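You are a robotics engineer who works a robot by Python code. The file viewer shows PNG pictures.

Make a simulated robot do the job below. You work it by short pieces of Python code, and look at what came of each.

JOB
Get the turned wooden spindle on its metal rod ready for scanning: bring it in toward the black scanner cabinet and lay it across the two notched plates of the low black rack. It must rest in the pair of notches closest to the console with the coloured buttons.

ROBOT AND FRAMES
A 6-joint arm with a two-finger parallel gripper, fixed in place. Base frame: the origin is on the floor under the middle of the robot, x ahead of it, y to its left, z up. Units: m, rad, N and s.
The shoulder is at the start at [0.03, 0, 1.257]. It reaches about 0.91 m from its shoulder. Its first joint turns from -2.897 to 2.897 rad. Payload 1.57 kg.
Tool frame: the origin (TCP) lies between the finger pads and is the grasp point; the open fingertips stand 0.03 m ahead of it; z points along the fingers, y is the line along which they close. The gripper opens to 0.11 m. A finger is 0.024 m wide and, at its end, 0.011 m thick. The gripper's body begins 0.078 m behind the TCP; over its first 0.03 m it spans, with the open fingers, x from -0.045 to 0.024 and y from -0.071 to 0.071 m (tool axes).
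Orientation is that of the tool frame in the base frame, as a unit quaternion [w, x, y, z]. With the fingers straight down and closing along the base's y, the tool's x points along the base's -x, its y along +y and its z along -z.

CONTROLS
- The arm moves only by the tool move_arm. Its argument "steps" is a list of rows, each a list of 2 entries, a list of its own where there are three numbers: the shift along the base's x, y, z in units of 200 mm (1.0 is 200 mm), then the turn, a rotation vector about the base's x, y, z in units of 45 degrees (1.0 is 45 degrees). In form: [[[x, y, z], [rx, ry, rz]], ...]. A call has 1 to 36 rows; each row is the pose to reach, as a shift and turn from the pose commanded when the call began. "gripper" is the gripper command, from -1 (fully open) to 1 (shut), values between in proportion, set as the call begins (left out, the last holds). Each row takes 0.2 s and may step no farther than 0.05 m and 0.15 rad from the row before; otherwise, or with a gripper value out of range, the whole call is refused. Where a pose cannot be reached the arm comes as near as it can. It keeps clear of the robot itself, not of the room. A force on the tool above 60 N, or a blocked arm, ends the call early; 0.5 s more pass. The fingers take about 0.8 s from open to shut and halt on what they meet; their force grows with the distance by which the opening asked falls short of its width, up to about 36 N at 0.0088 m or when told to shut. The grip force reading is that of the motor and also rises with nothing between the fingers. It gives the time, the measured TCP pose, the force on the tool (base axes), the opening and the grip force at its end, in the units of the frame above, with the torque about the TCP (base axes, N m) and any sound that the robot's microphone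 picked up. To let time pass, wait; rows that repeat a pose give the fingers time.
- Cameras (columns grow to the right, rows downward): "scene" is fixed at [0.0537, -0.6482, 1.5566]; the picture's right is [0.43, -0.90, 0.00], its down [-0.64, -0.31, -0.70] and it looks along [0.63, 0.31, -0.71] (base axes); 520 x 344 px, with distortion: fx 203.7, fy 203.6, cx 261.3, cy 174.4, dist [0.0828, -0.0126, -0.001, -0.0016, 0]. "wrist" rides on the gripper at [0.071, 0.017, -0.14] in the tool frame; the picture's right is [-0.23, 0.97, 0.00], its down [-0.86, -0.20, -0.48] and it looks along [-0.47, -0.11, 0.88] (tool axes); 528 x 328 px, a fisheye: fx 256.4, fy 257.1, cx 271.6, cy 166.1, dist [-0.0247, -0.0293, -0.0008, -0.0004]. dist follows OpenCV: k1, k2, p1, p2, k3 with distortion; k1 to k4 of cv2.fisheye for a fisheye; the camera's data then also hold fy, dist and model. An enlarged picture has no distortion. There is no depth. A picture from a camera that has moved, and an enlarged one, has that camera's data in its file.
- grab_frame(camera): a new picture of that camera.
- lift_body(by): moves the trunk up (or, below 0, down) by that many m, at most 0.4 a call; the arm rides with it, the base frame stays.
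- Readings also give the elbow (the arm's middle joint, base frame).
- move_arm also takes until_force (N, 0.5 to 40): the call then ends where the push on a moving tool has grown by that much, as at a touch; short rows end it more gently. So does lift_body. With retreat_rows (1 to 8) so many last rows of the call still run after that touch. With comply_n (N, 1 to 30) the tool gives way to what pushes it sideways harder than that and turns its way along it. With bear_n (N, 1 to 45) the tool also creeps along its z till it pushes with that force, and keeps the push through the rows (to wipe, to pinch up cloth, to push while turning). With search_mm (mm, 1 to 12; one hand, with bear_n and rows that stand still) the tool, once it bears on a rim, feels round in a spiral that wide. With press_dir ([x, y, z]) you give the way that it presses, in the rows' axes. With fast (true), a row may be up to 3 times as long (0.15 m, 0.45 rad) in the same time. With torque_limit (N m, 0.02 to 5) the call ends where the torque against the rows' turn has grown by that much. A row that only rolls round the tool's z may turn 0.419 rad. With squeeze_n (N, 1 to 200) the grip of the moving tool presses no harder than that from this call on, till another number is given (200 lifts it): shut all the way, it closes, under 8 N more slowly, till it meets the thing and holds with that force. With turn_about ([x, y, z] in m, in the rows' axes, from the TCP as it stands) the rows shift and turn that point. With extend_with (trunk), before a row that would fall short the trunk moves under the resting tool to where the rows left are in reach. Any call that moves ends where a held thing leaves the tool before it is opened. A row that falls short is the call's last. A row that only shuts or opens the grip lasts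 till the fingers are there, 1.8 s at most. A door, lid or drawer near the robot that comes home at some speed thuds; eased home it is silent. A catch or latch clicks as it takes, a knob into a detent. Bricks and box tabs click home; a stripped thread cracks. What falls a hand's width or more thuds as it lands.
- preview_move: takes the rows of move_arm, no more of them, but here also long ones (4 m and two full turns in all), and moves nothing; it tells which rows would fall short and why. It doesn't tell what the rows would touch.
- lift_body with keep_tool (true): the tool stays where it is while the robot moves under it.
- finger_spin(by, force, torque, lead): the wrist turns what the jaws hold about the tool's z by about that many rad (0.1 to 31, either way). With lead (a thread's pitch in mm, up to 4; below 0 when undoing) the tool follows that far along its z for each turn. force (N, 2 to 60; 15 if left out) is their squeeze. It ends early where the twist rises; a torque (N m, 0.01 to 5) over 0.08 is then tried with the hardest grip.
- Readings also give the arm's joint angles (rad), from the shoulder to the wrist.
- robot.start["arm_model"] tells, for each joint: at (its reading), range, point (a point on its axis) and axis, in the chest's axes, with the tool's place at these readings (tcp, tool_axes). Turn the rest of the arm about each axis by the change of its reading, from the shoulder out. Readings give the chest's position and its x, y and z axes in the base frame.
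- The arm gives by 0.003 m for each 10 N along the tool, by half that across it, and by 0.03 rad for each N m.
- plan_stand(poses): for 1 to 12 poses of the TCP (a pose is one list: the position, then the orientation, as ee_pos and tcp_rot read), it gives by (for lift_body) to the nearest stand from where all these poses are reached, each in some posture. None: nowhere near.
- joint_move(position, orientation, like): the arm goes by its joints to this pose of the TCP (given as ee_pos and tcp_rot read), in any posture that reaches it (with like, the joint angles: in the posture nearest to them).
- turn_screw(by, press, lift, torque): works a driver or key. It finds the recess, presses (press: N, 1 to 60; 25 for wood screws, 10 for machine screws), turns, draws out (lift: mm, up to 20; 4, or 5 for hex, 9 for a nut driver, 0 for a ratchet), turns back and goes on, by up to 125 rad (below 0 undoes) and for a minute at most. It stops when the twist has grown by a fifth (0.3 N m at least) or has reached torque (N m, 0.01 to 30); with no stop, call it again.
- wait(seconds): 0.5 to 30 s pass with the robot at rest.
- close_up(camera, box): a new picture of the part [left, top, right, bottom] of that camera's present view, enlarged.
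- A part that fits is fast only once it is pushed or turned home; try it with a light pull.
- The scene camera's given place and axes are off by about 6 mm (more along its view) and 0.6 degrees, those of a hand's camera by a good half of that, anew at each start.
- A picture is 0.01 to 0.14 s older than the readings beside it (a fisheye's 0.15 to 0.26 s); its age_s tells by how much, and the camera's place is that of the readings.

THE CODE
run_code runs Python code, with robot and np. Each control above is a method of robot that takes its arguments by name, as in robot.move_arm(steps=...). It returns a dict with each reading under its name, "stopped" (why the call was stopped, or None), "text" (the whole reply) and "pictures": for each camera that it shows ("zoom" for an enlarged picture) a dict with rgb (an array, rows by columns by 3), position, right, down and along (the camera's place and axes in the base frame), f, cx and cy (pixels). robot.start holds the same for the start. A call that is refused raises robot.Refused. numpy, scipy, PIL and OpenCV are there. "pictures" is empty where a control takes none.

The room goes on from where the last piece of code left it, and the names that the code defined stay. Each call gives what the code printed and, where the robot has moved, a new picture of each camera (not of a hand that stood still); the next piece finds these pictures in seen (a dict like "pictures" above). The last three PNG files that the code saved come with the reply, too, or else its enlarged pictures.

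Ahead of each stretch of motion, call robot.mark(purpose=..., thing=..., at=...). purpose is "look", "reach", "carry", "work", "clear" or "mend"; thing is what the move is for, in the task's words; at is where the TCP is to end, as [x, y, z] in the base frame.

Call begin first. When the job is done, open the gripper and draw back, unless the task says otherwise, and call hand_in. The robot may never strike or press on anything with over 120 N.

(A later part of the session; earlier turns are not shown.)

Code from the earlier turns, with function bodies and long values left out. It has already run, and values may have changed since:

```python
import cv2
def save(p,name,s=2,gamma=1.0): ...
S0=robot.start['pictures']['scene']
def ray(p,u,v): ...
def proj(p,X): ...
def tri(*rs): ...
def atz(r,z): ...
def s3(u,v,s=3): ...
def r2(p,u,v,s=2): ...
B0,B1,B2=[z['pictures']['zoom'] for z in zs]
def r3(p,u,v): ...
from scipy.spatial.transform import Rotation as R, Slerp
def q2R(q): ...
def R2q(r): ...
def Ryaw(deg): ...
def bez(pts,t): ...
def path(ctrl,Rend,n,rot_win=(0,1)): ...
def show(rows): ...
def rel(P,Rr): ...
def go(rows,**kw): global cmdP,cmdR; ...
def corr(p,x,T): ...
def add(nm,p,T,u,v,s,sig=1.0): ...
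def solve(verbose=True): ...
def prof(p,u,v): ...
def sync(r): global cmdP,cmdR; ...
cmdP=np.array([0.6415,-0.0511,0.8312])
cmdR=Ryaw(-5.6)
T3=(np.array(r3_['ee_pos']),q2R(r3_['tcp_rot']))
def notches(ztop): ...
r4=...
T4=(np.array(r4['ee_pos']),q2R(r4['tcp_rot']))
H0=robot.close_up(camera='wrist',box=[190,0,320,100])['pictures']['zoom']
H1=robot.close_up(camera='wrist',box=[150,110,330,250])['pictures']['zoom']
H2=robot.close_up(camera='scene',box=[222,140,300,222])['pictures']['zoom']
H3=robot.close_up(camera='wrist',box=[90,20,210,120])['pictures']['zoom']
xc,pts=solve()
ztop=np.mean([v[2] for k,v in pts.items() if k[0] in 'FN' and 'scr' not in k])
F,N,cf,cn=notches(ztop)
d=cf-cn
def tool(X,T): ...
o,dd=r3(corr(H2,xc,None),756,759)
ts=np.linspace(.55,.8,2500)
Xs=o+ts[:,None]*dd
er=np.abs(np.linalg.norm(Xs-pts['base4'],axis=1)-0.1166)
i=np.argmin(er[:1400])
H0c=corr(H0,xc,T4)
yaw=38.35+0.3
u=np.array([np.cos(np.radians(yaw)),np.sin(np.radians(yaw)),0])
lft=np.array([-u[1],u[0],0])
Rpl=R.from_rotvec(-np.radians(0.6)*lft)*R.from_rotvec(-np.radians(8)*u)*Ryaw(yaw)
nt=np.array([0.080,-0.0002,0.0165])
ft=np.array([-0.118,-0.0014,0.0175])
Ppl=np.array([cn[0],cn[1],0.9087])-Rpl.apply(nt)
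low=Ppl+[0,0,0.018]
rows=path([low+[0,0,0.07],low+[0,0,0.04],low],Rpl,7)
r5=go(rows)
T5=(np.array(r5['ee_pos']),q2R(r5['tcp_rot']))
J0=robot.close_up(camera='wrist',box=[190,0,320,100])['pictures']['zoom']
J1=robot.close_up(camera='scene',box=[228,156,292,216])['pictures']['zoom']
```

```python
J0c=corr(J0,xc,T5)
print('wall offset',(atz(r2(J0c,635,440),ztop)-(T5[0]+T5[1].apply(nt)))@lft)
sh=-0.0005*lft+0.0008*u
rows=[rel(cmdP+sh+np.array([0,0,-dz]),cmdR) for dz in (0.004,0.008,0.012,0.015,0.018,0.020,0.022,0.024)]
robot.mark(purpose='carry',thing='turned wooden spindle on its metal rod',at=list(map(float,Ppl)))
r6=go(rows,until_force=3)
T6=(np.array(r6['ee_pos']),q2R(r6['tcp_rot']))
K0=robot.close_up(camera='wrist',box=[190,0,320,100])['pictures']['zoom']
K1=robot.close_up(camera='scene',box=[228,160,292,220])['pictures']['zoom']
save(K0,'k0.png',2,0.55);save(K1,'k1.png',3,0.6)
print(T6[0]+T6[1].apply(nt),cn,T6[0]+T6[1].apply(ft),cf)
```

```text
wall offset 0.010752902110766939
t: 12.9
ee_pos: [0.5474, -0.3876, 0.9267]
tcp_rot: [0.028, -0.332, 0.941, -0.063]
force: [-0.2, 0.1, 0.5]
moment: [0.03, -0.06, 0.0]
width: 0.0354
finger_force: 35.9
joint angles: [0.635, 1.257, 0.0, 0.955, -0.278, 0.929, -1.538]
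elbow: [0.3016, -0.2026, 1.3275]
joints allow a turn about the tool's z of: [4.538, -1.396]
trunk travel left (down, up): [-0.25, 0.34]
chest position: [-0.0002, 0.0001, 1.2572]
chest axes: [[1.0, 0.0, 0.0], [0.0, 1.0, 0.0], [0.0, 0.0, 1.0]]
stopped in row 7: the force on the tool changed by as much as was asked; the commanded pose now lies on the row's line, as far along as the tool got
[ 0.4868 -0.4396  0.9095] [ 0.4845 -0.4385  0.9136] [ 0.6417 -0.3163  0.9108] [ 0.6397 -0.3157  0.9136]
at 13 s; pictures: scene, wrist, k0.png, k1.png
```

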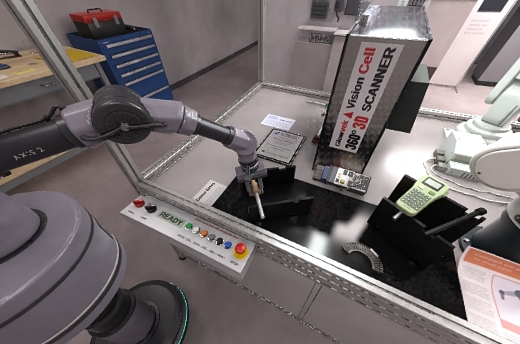

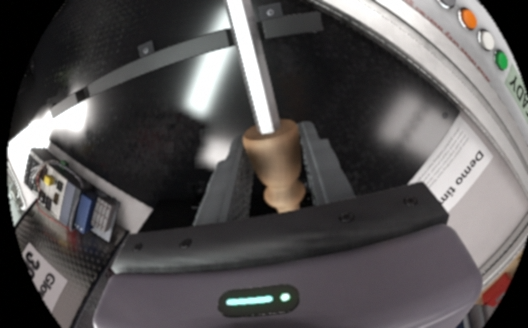

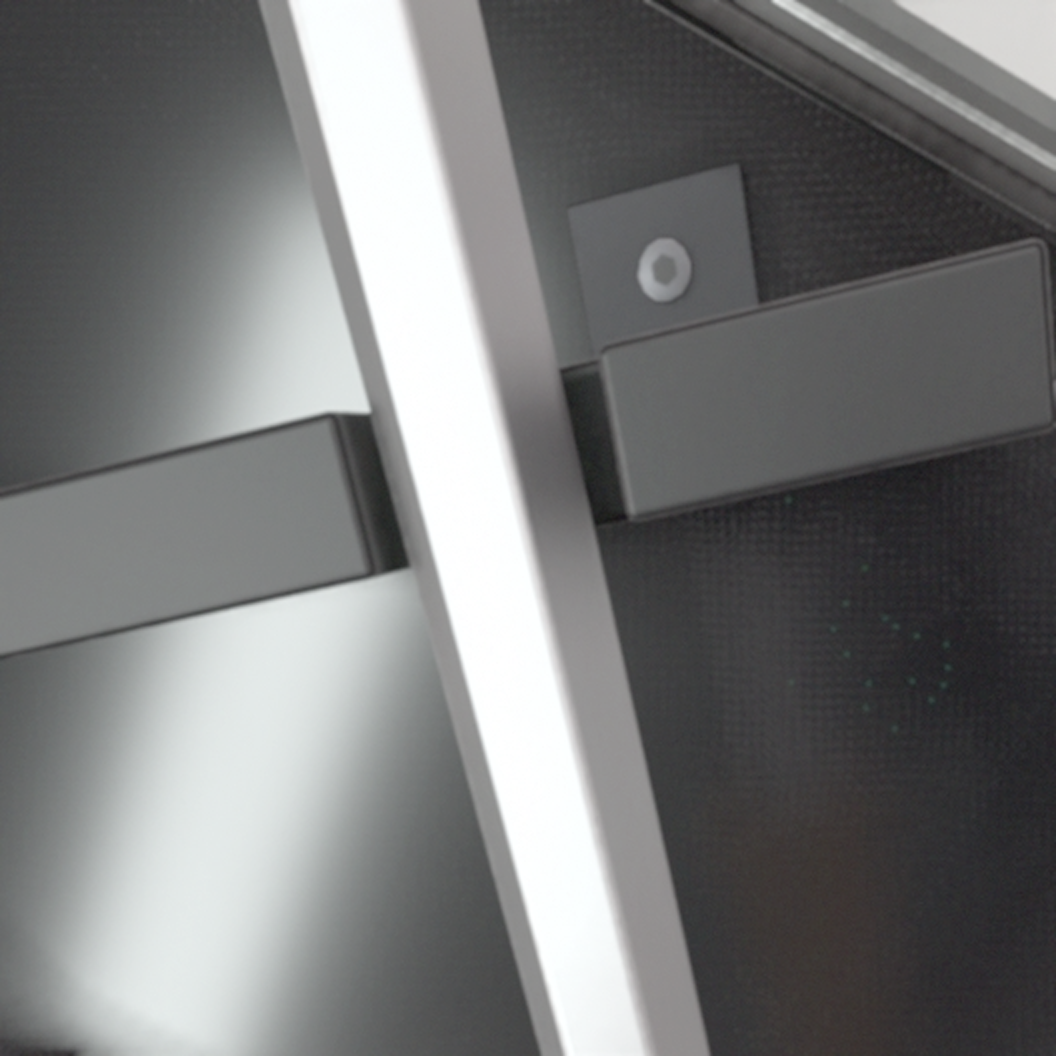

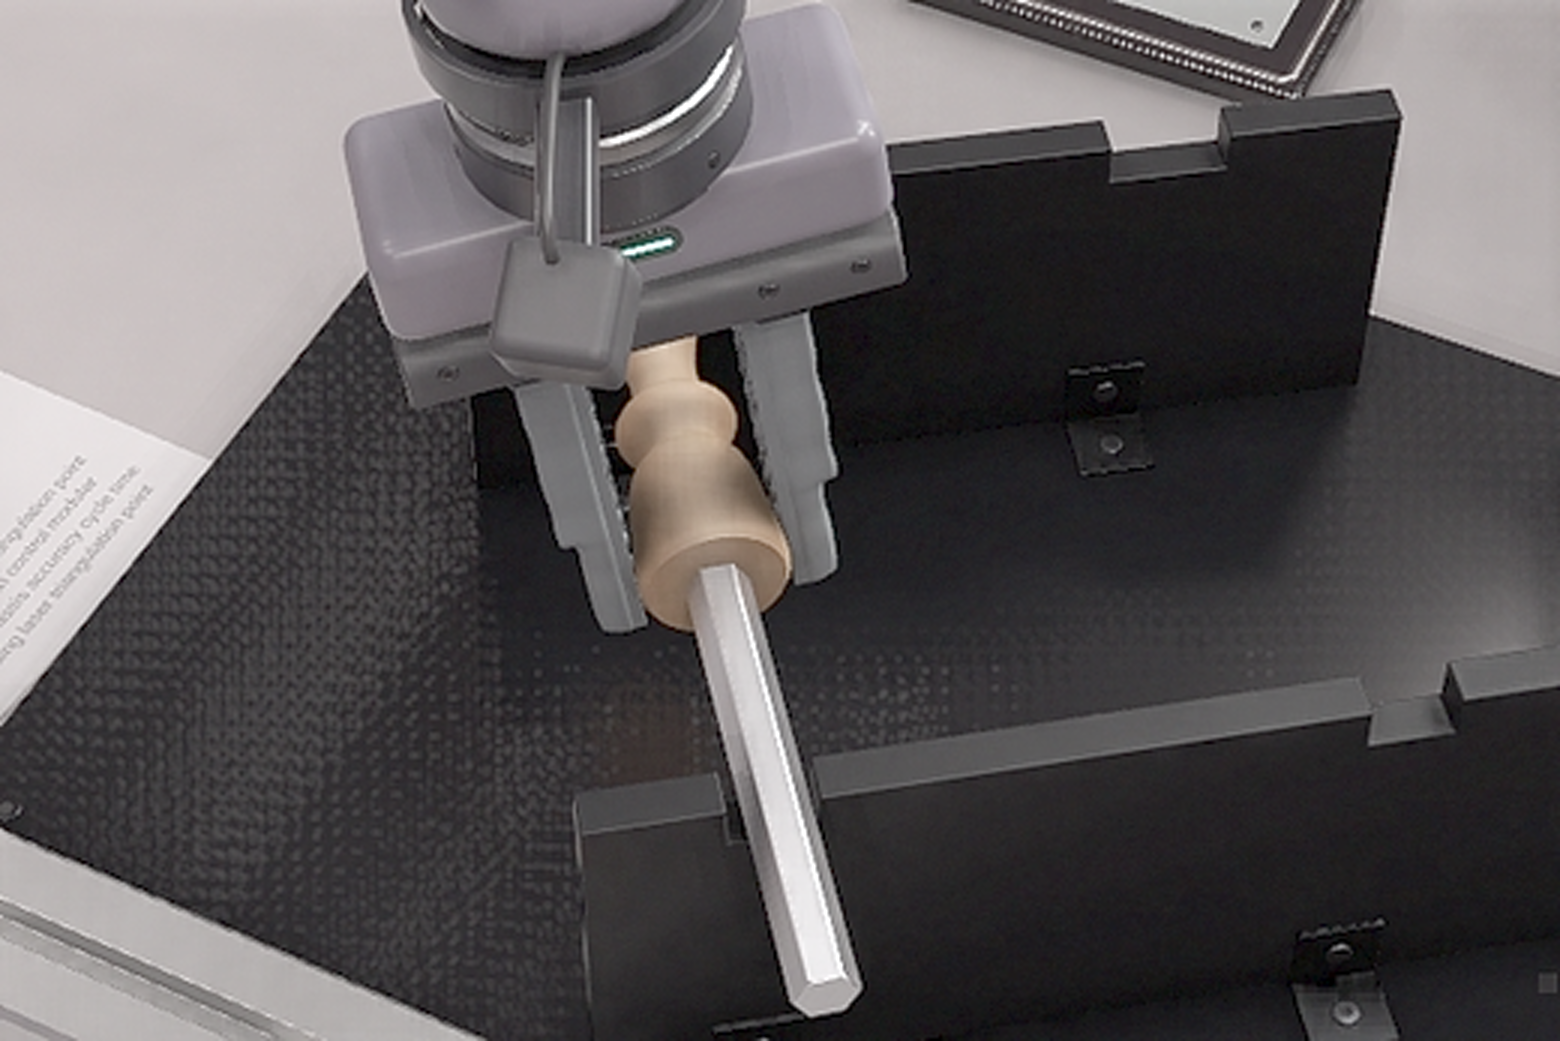

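```python
up=cmdP+np.array([0,0,0.13])+0.075*lft-0.02*u
rows=[rel(cmdP,cmdR)]*4+path([cmdP+[0,0,0.06]+0.008*lft,cmdP+[0,0,0.11]+0.015*lft,up],cmdR,7)
show(rows)
pv=robot.preview_move(steps=rows)['text'];print(pv)
if 'every row' in pv:
    robot.mark(purpose='clear',thing='turned wooden spindle on its metal rod',at=list(map(float,up)))
    r7=go(rows,gripper=-0.6)
    T7=(np.array(r7['ee_pos']),q2R(r7['tcp_rot']))
    L0=robot.close_up(camera='wrist',box=[100,10,320,230])['pictures']['zoom']
    L1=robot.close_up(camera='scene',box=[228,156,300,222])['pictures']['zoom']
    save(L0,'l0.png',3,0.55);save(L1,'l1.png',3,0.6)
```

```text
[ 0.5474 -0.3876  0.9267] [0. 0. 0.]
[ 0.5474 -0.3876  0.9267] [0. 0. 0.]
[ 0.5474 -0.3876  0.9267] [0. 0. 0.]
[ 0.5474 -0.3876  0.9267] [0. 0. 0.]
[ 0.5462 -0.3861  0.9406] [0. 0. 0.]
[ 0.5438 -0.3834  0.9635] [0. 0. 0.]
[ 0.5388 -0.3788  0.9915] [0. 0. 0.]
[ 0.5286 -0.3709  1.0192] [0. 0. 0.]
[ 0.5126 -0.3598  1.0401] [0. 0. 0.]
[ 0.4959 -0.3487  1.0518] [0. 0. 0.]
[ 0.4849 -0.3415  1.0567] [0. 0. 0.]
every row is in reach
t: 16.4
ee_pos: [0.4846, -0.3419, 1.056]
tcp_rot: [0.029, -0.332, 0.941, -0.063]
force: [-0.8, 0.1, -0.1]
moment: [0.03, 0.01, 0.01]
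width: 0.0884
finger_force: 0.1
joint angles: [0.635, 0.787, 0.0, 1.484, -0.258, 0.857, -1.511]
elbow: [0.2467, -0.1606, 1.4741]
joints allow a turn about the tool's z of: [4.538, -1.396]
trunk travel left (down, up): [-0.25, 0.34]
chest position: [0.0, -0.0, 1.2572]
chest axes: [[1.0, 0.0, -0.0001], [0.0, 1.0, 0.0001], [0.0001, -0.0001, 1.0]]
at 16 s; pictures: scene, wrist, l0.png, l1.png
```

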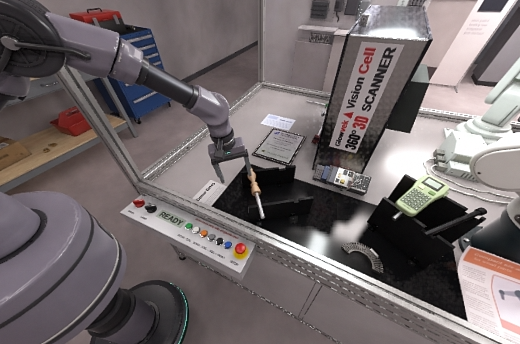

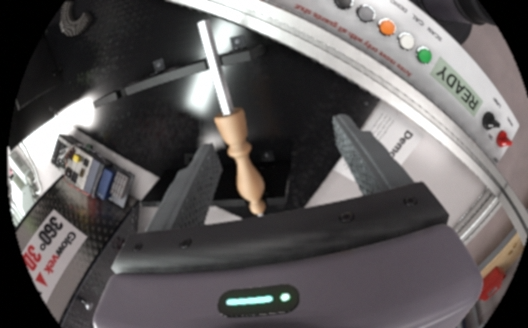

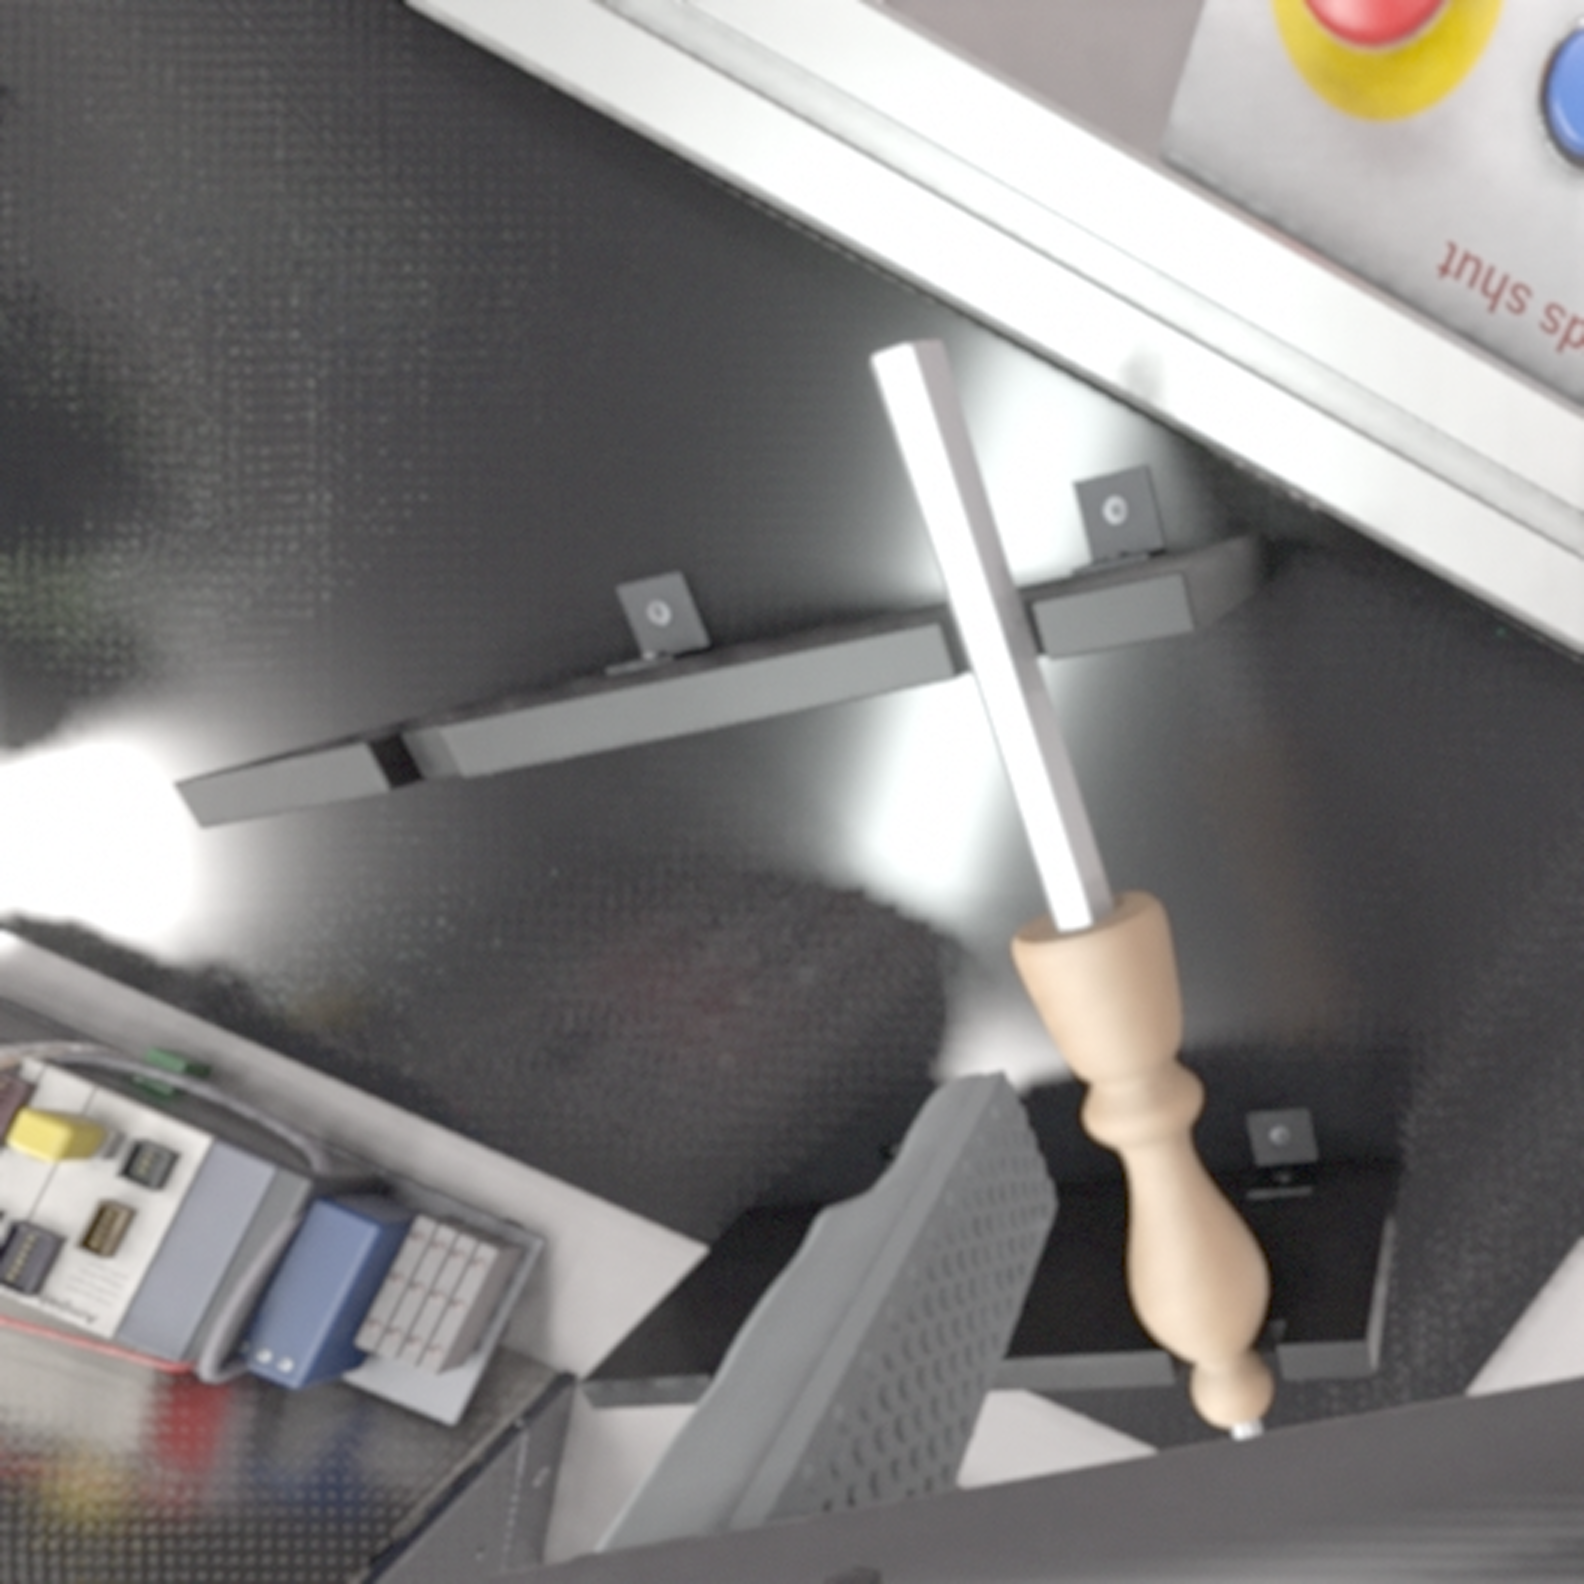

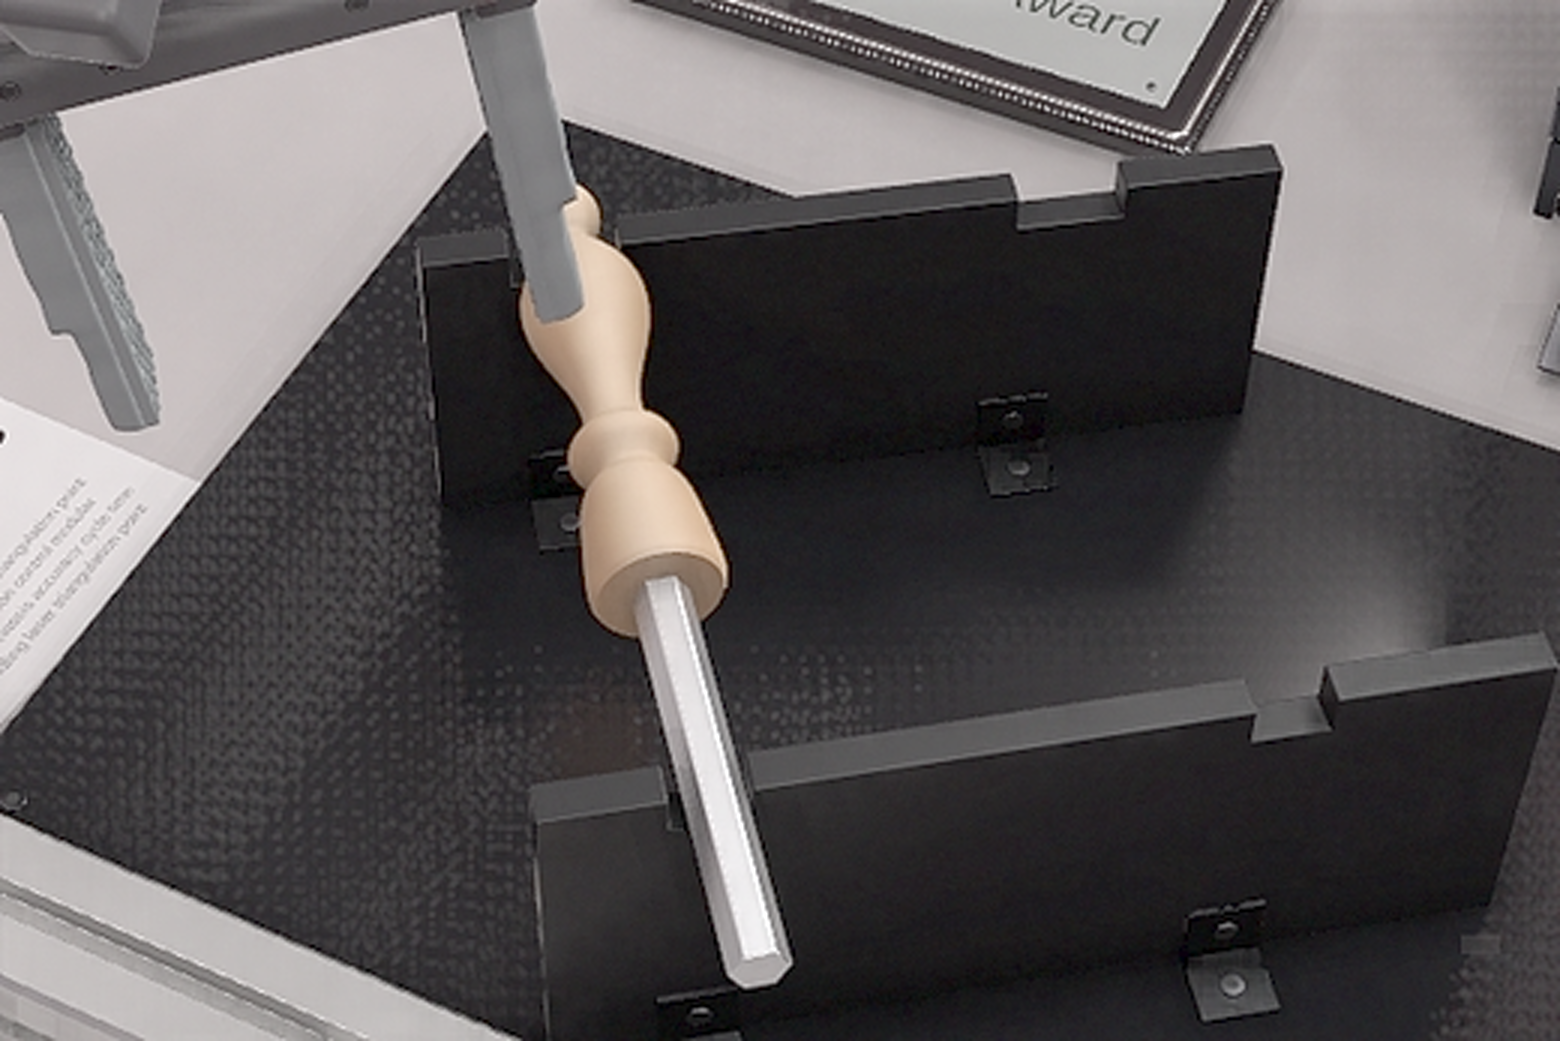

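```python
M0=robot.close_up(camera='scene',box=[355,165,500,280])['pictures']['zoom'];save(M0,'m0.png',3,0.55)
M1=robot.close_up(camera='scene',box=[228,156,300,222])['pictures']['zoom']
print('change',np.abs(cv2.GaussianBlur(M1['rgb'].astype(float),(0,0),1.5)-cv2.GaussianBlur(L1['rgb'].astype(float),(0,0),1.5)).max())
Sc=corr(S0,xc,None)
B=atz(r3(Sc,1103,664),0.807);print('other rack top',tri((B,np.array([0,0,1.])),r3(Sc,1151,595)))
L0c=corr(L0,xc,T7);L1c=corr(L1,xc,None)
print('rod end',tri(r3(L0c,909,352),r3(L1c,758,969)),'base',tri(r3(L0c,1087,918),r3(L1c,664,594)))
```

```text
change 1.5776738762540958
other rack top (array([ 0.6834, -0.8484,  0.9626]), [0.000374558656769809, 0.00037455865676994663])
rod end (array([ 0.4437, -0.4721,  0.9076]), [0.00020407036647923882, 0.00020407036647922697]) base (array([ 0.5364, -0.3999,  0.9076]), [0.0004688320583548963, 0.0004688320583549772])
at 16 s; pictures: m0.png
```

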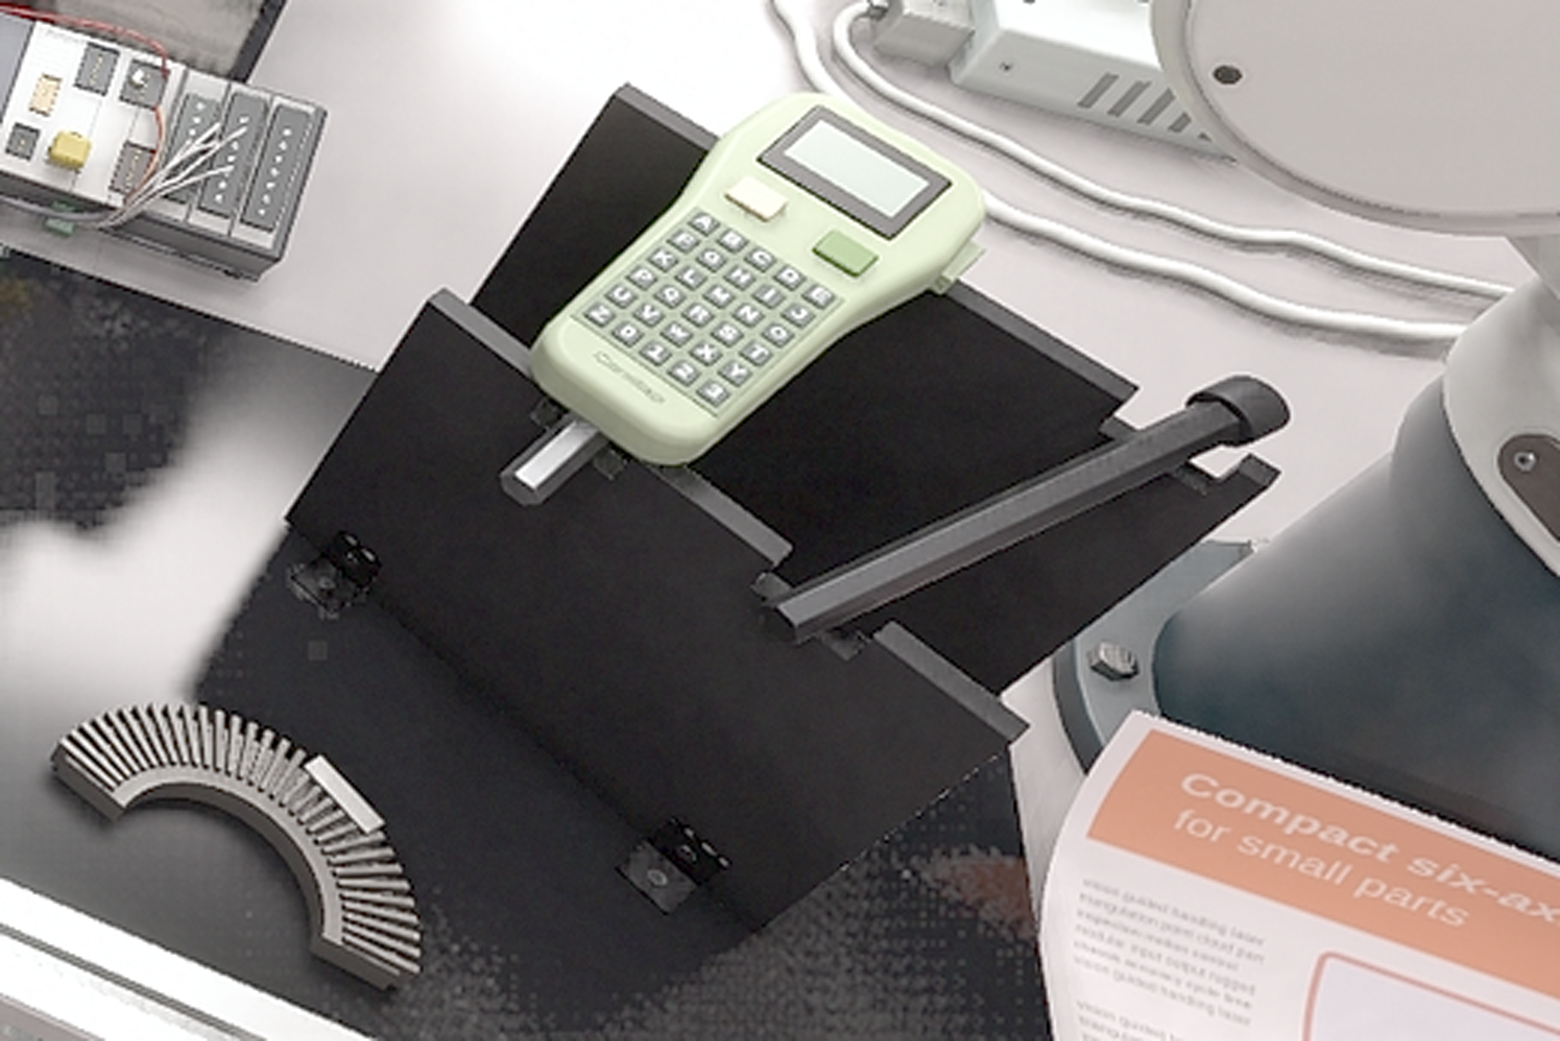

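Request:
hand_in()

```text
Handed in.
```

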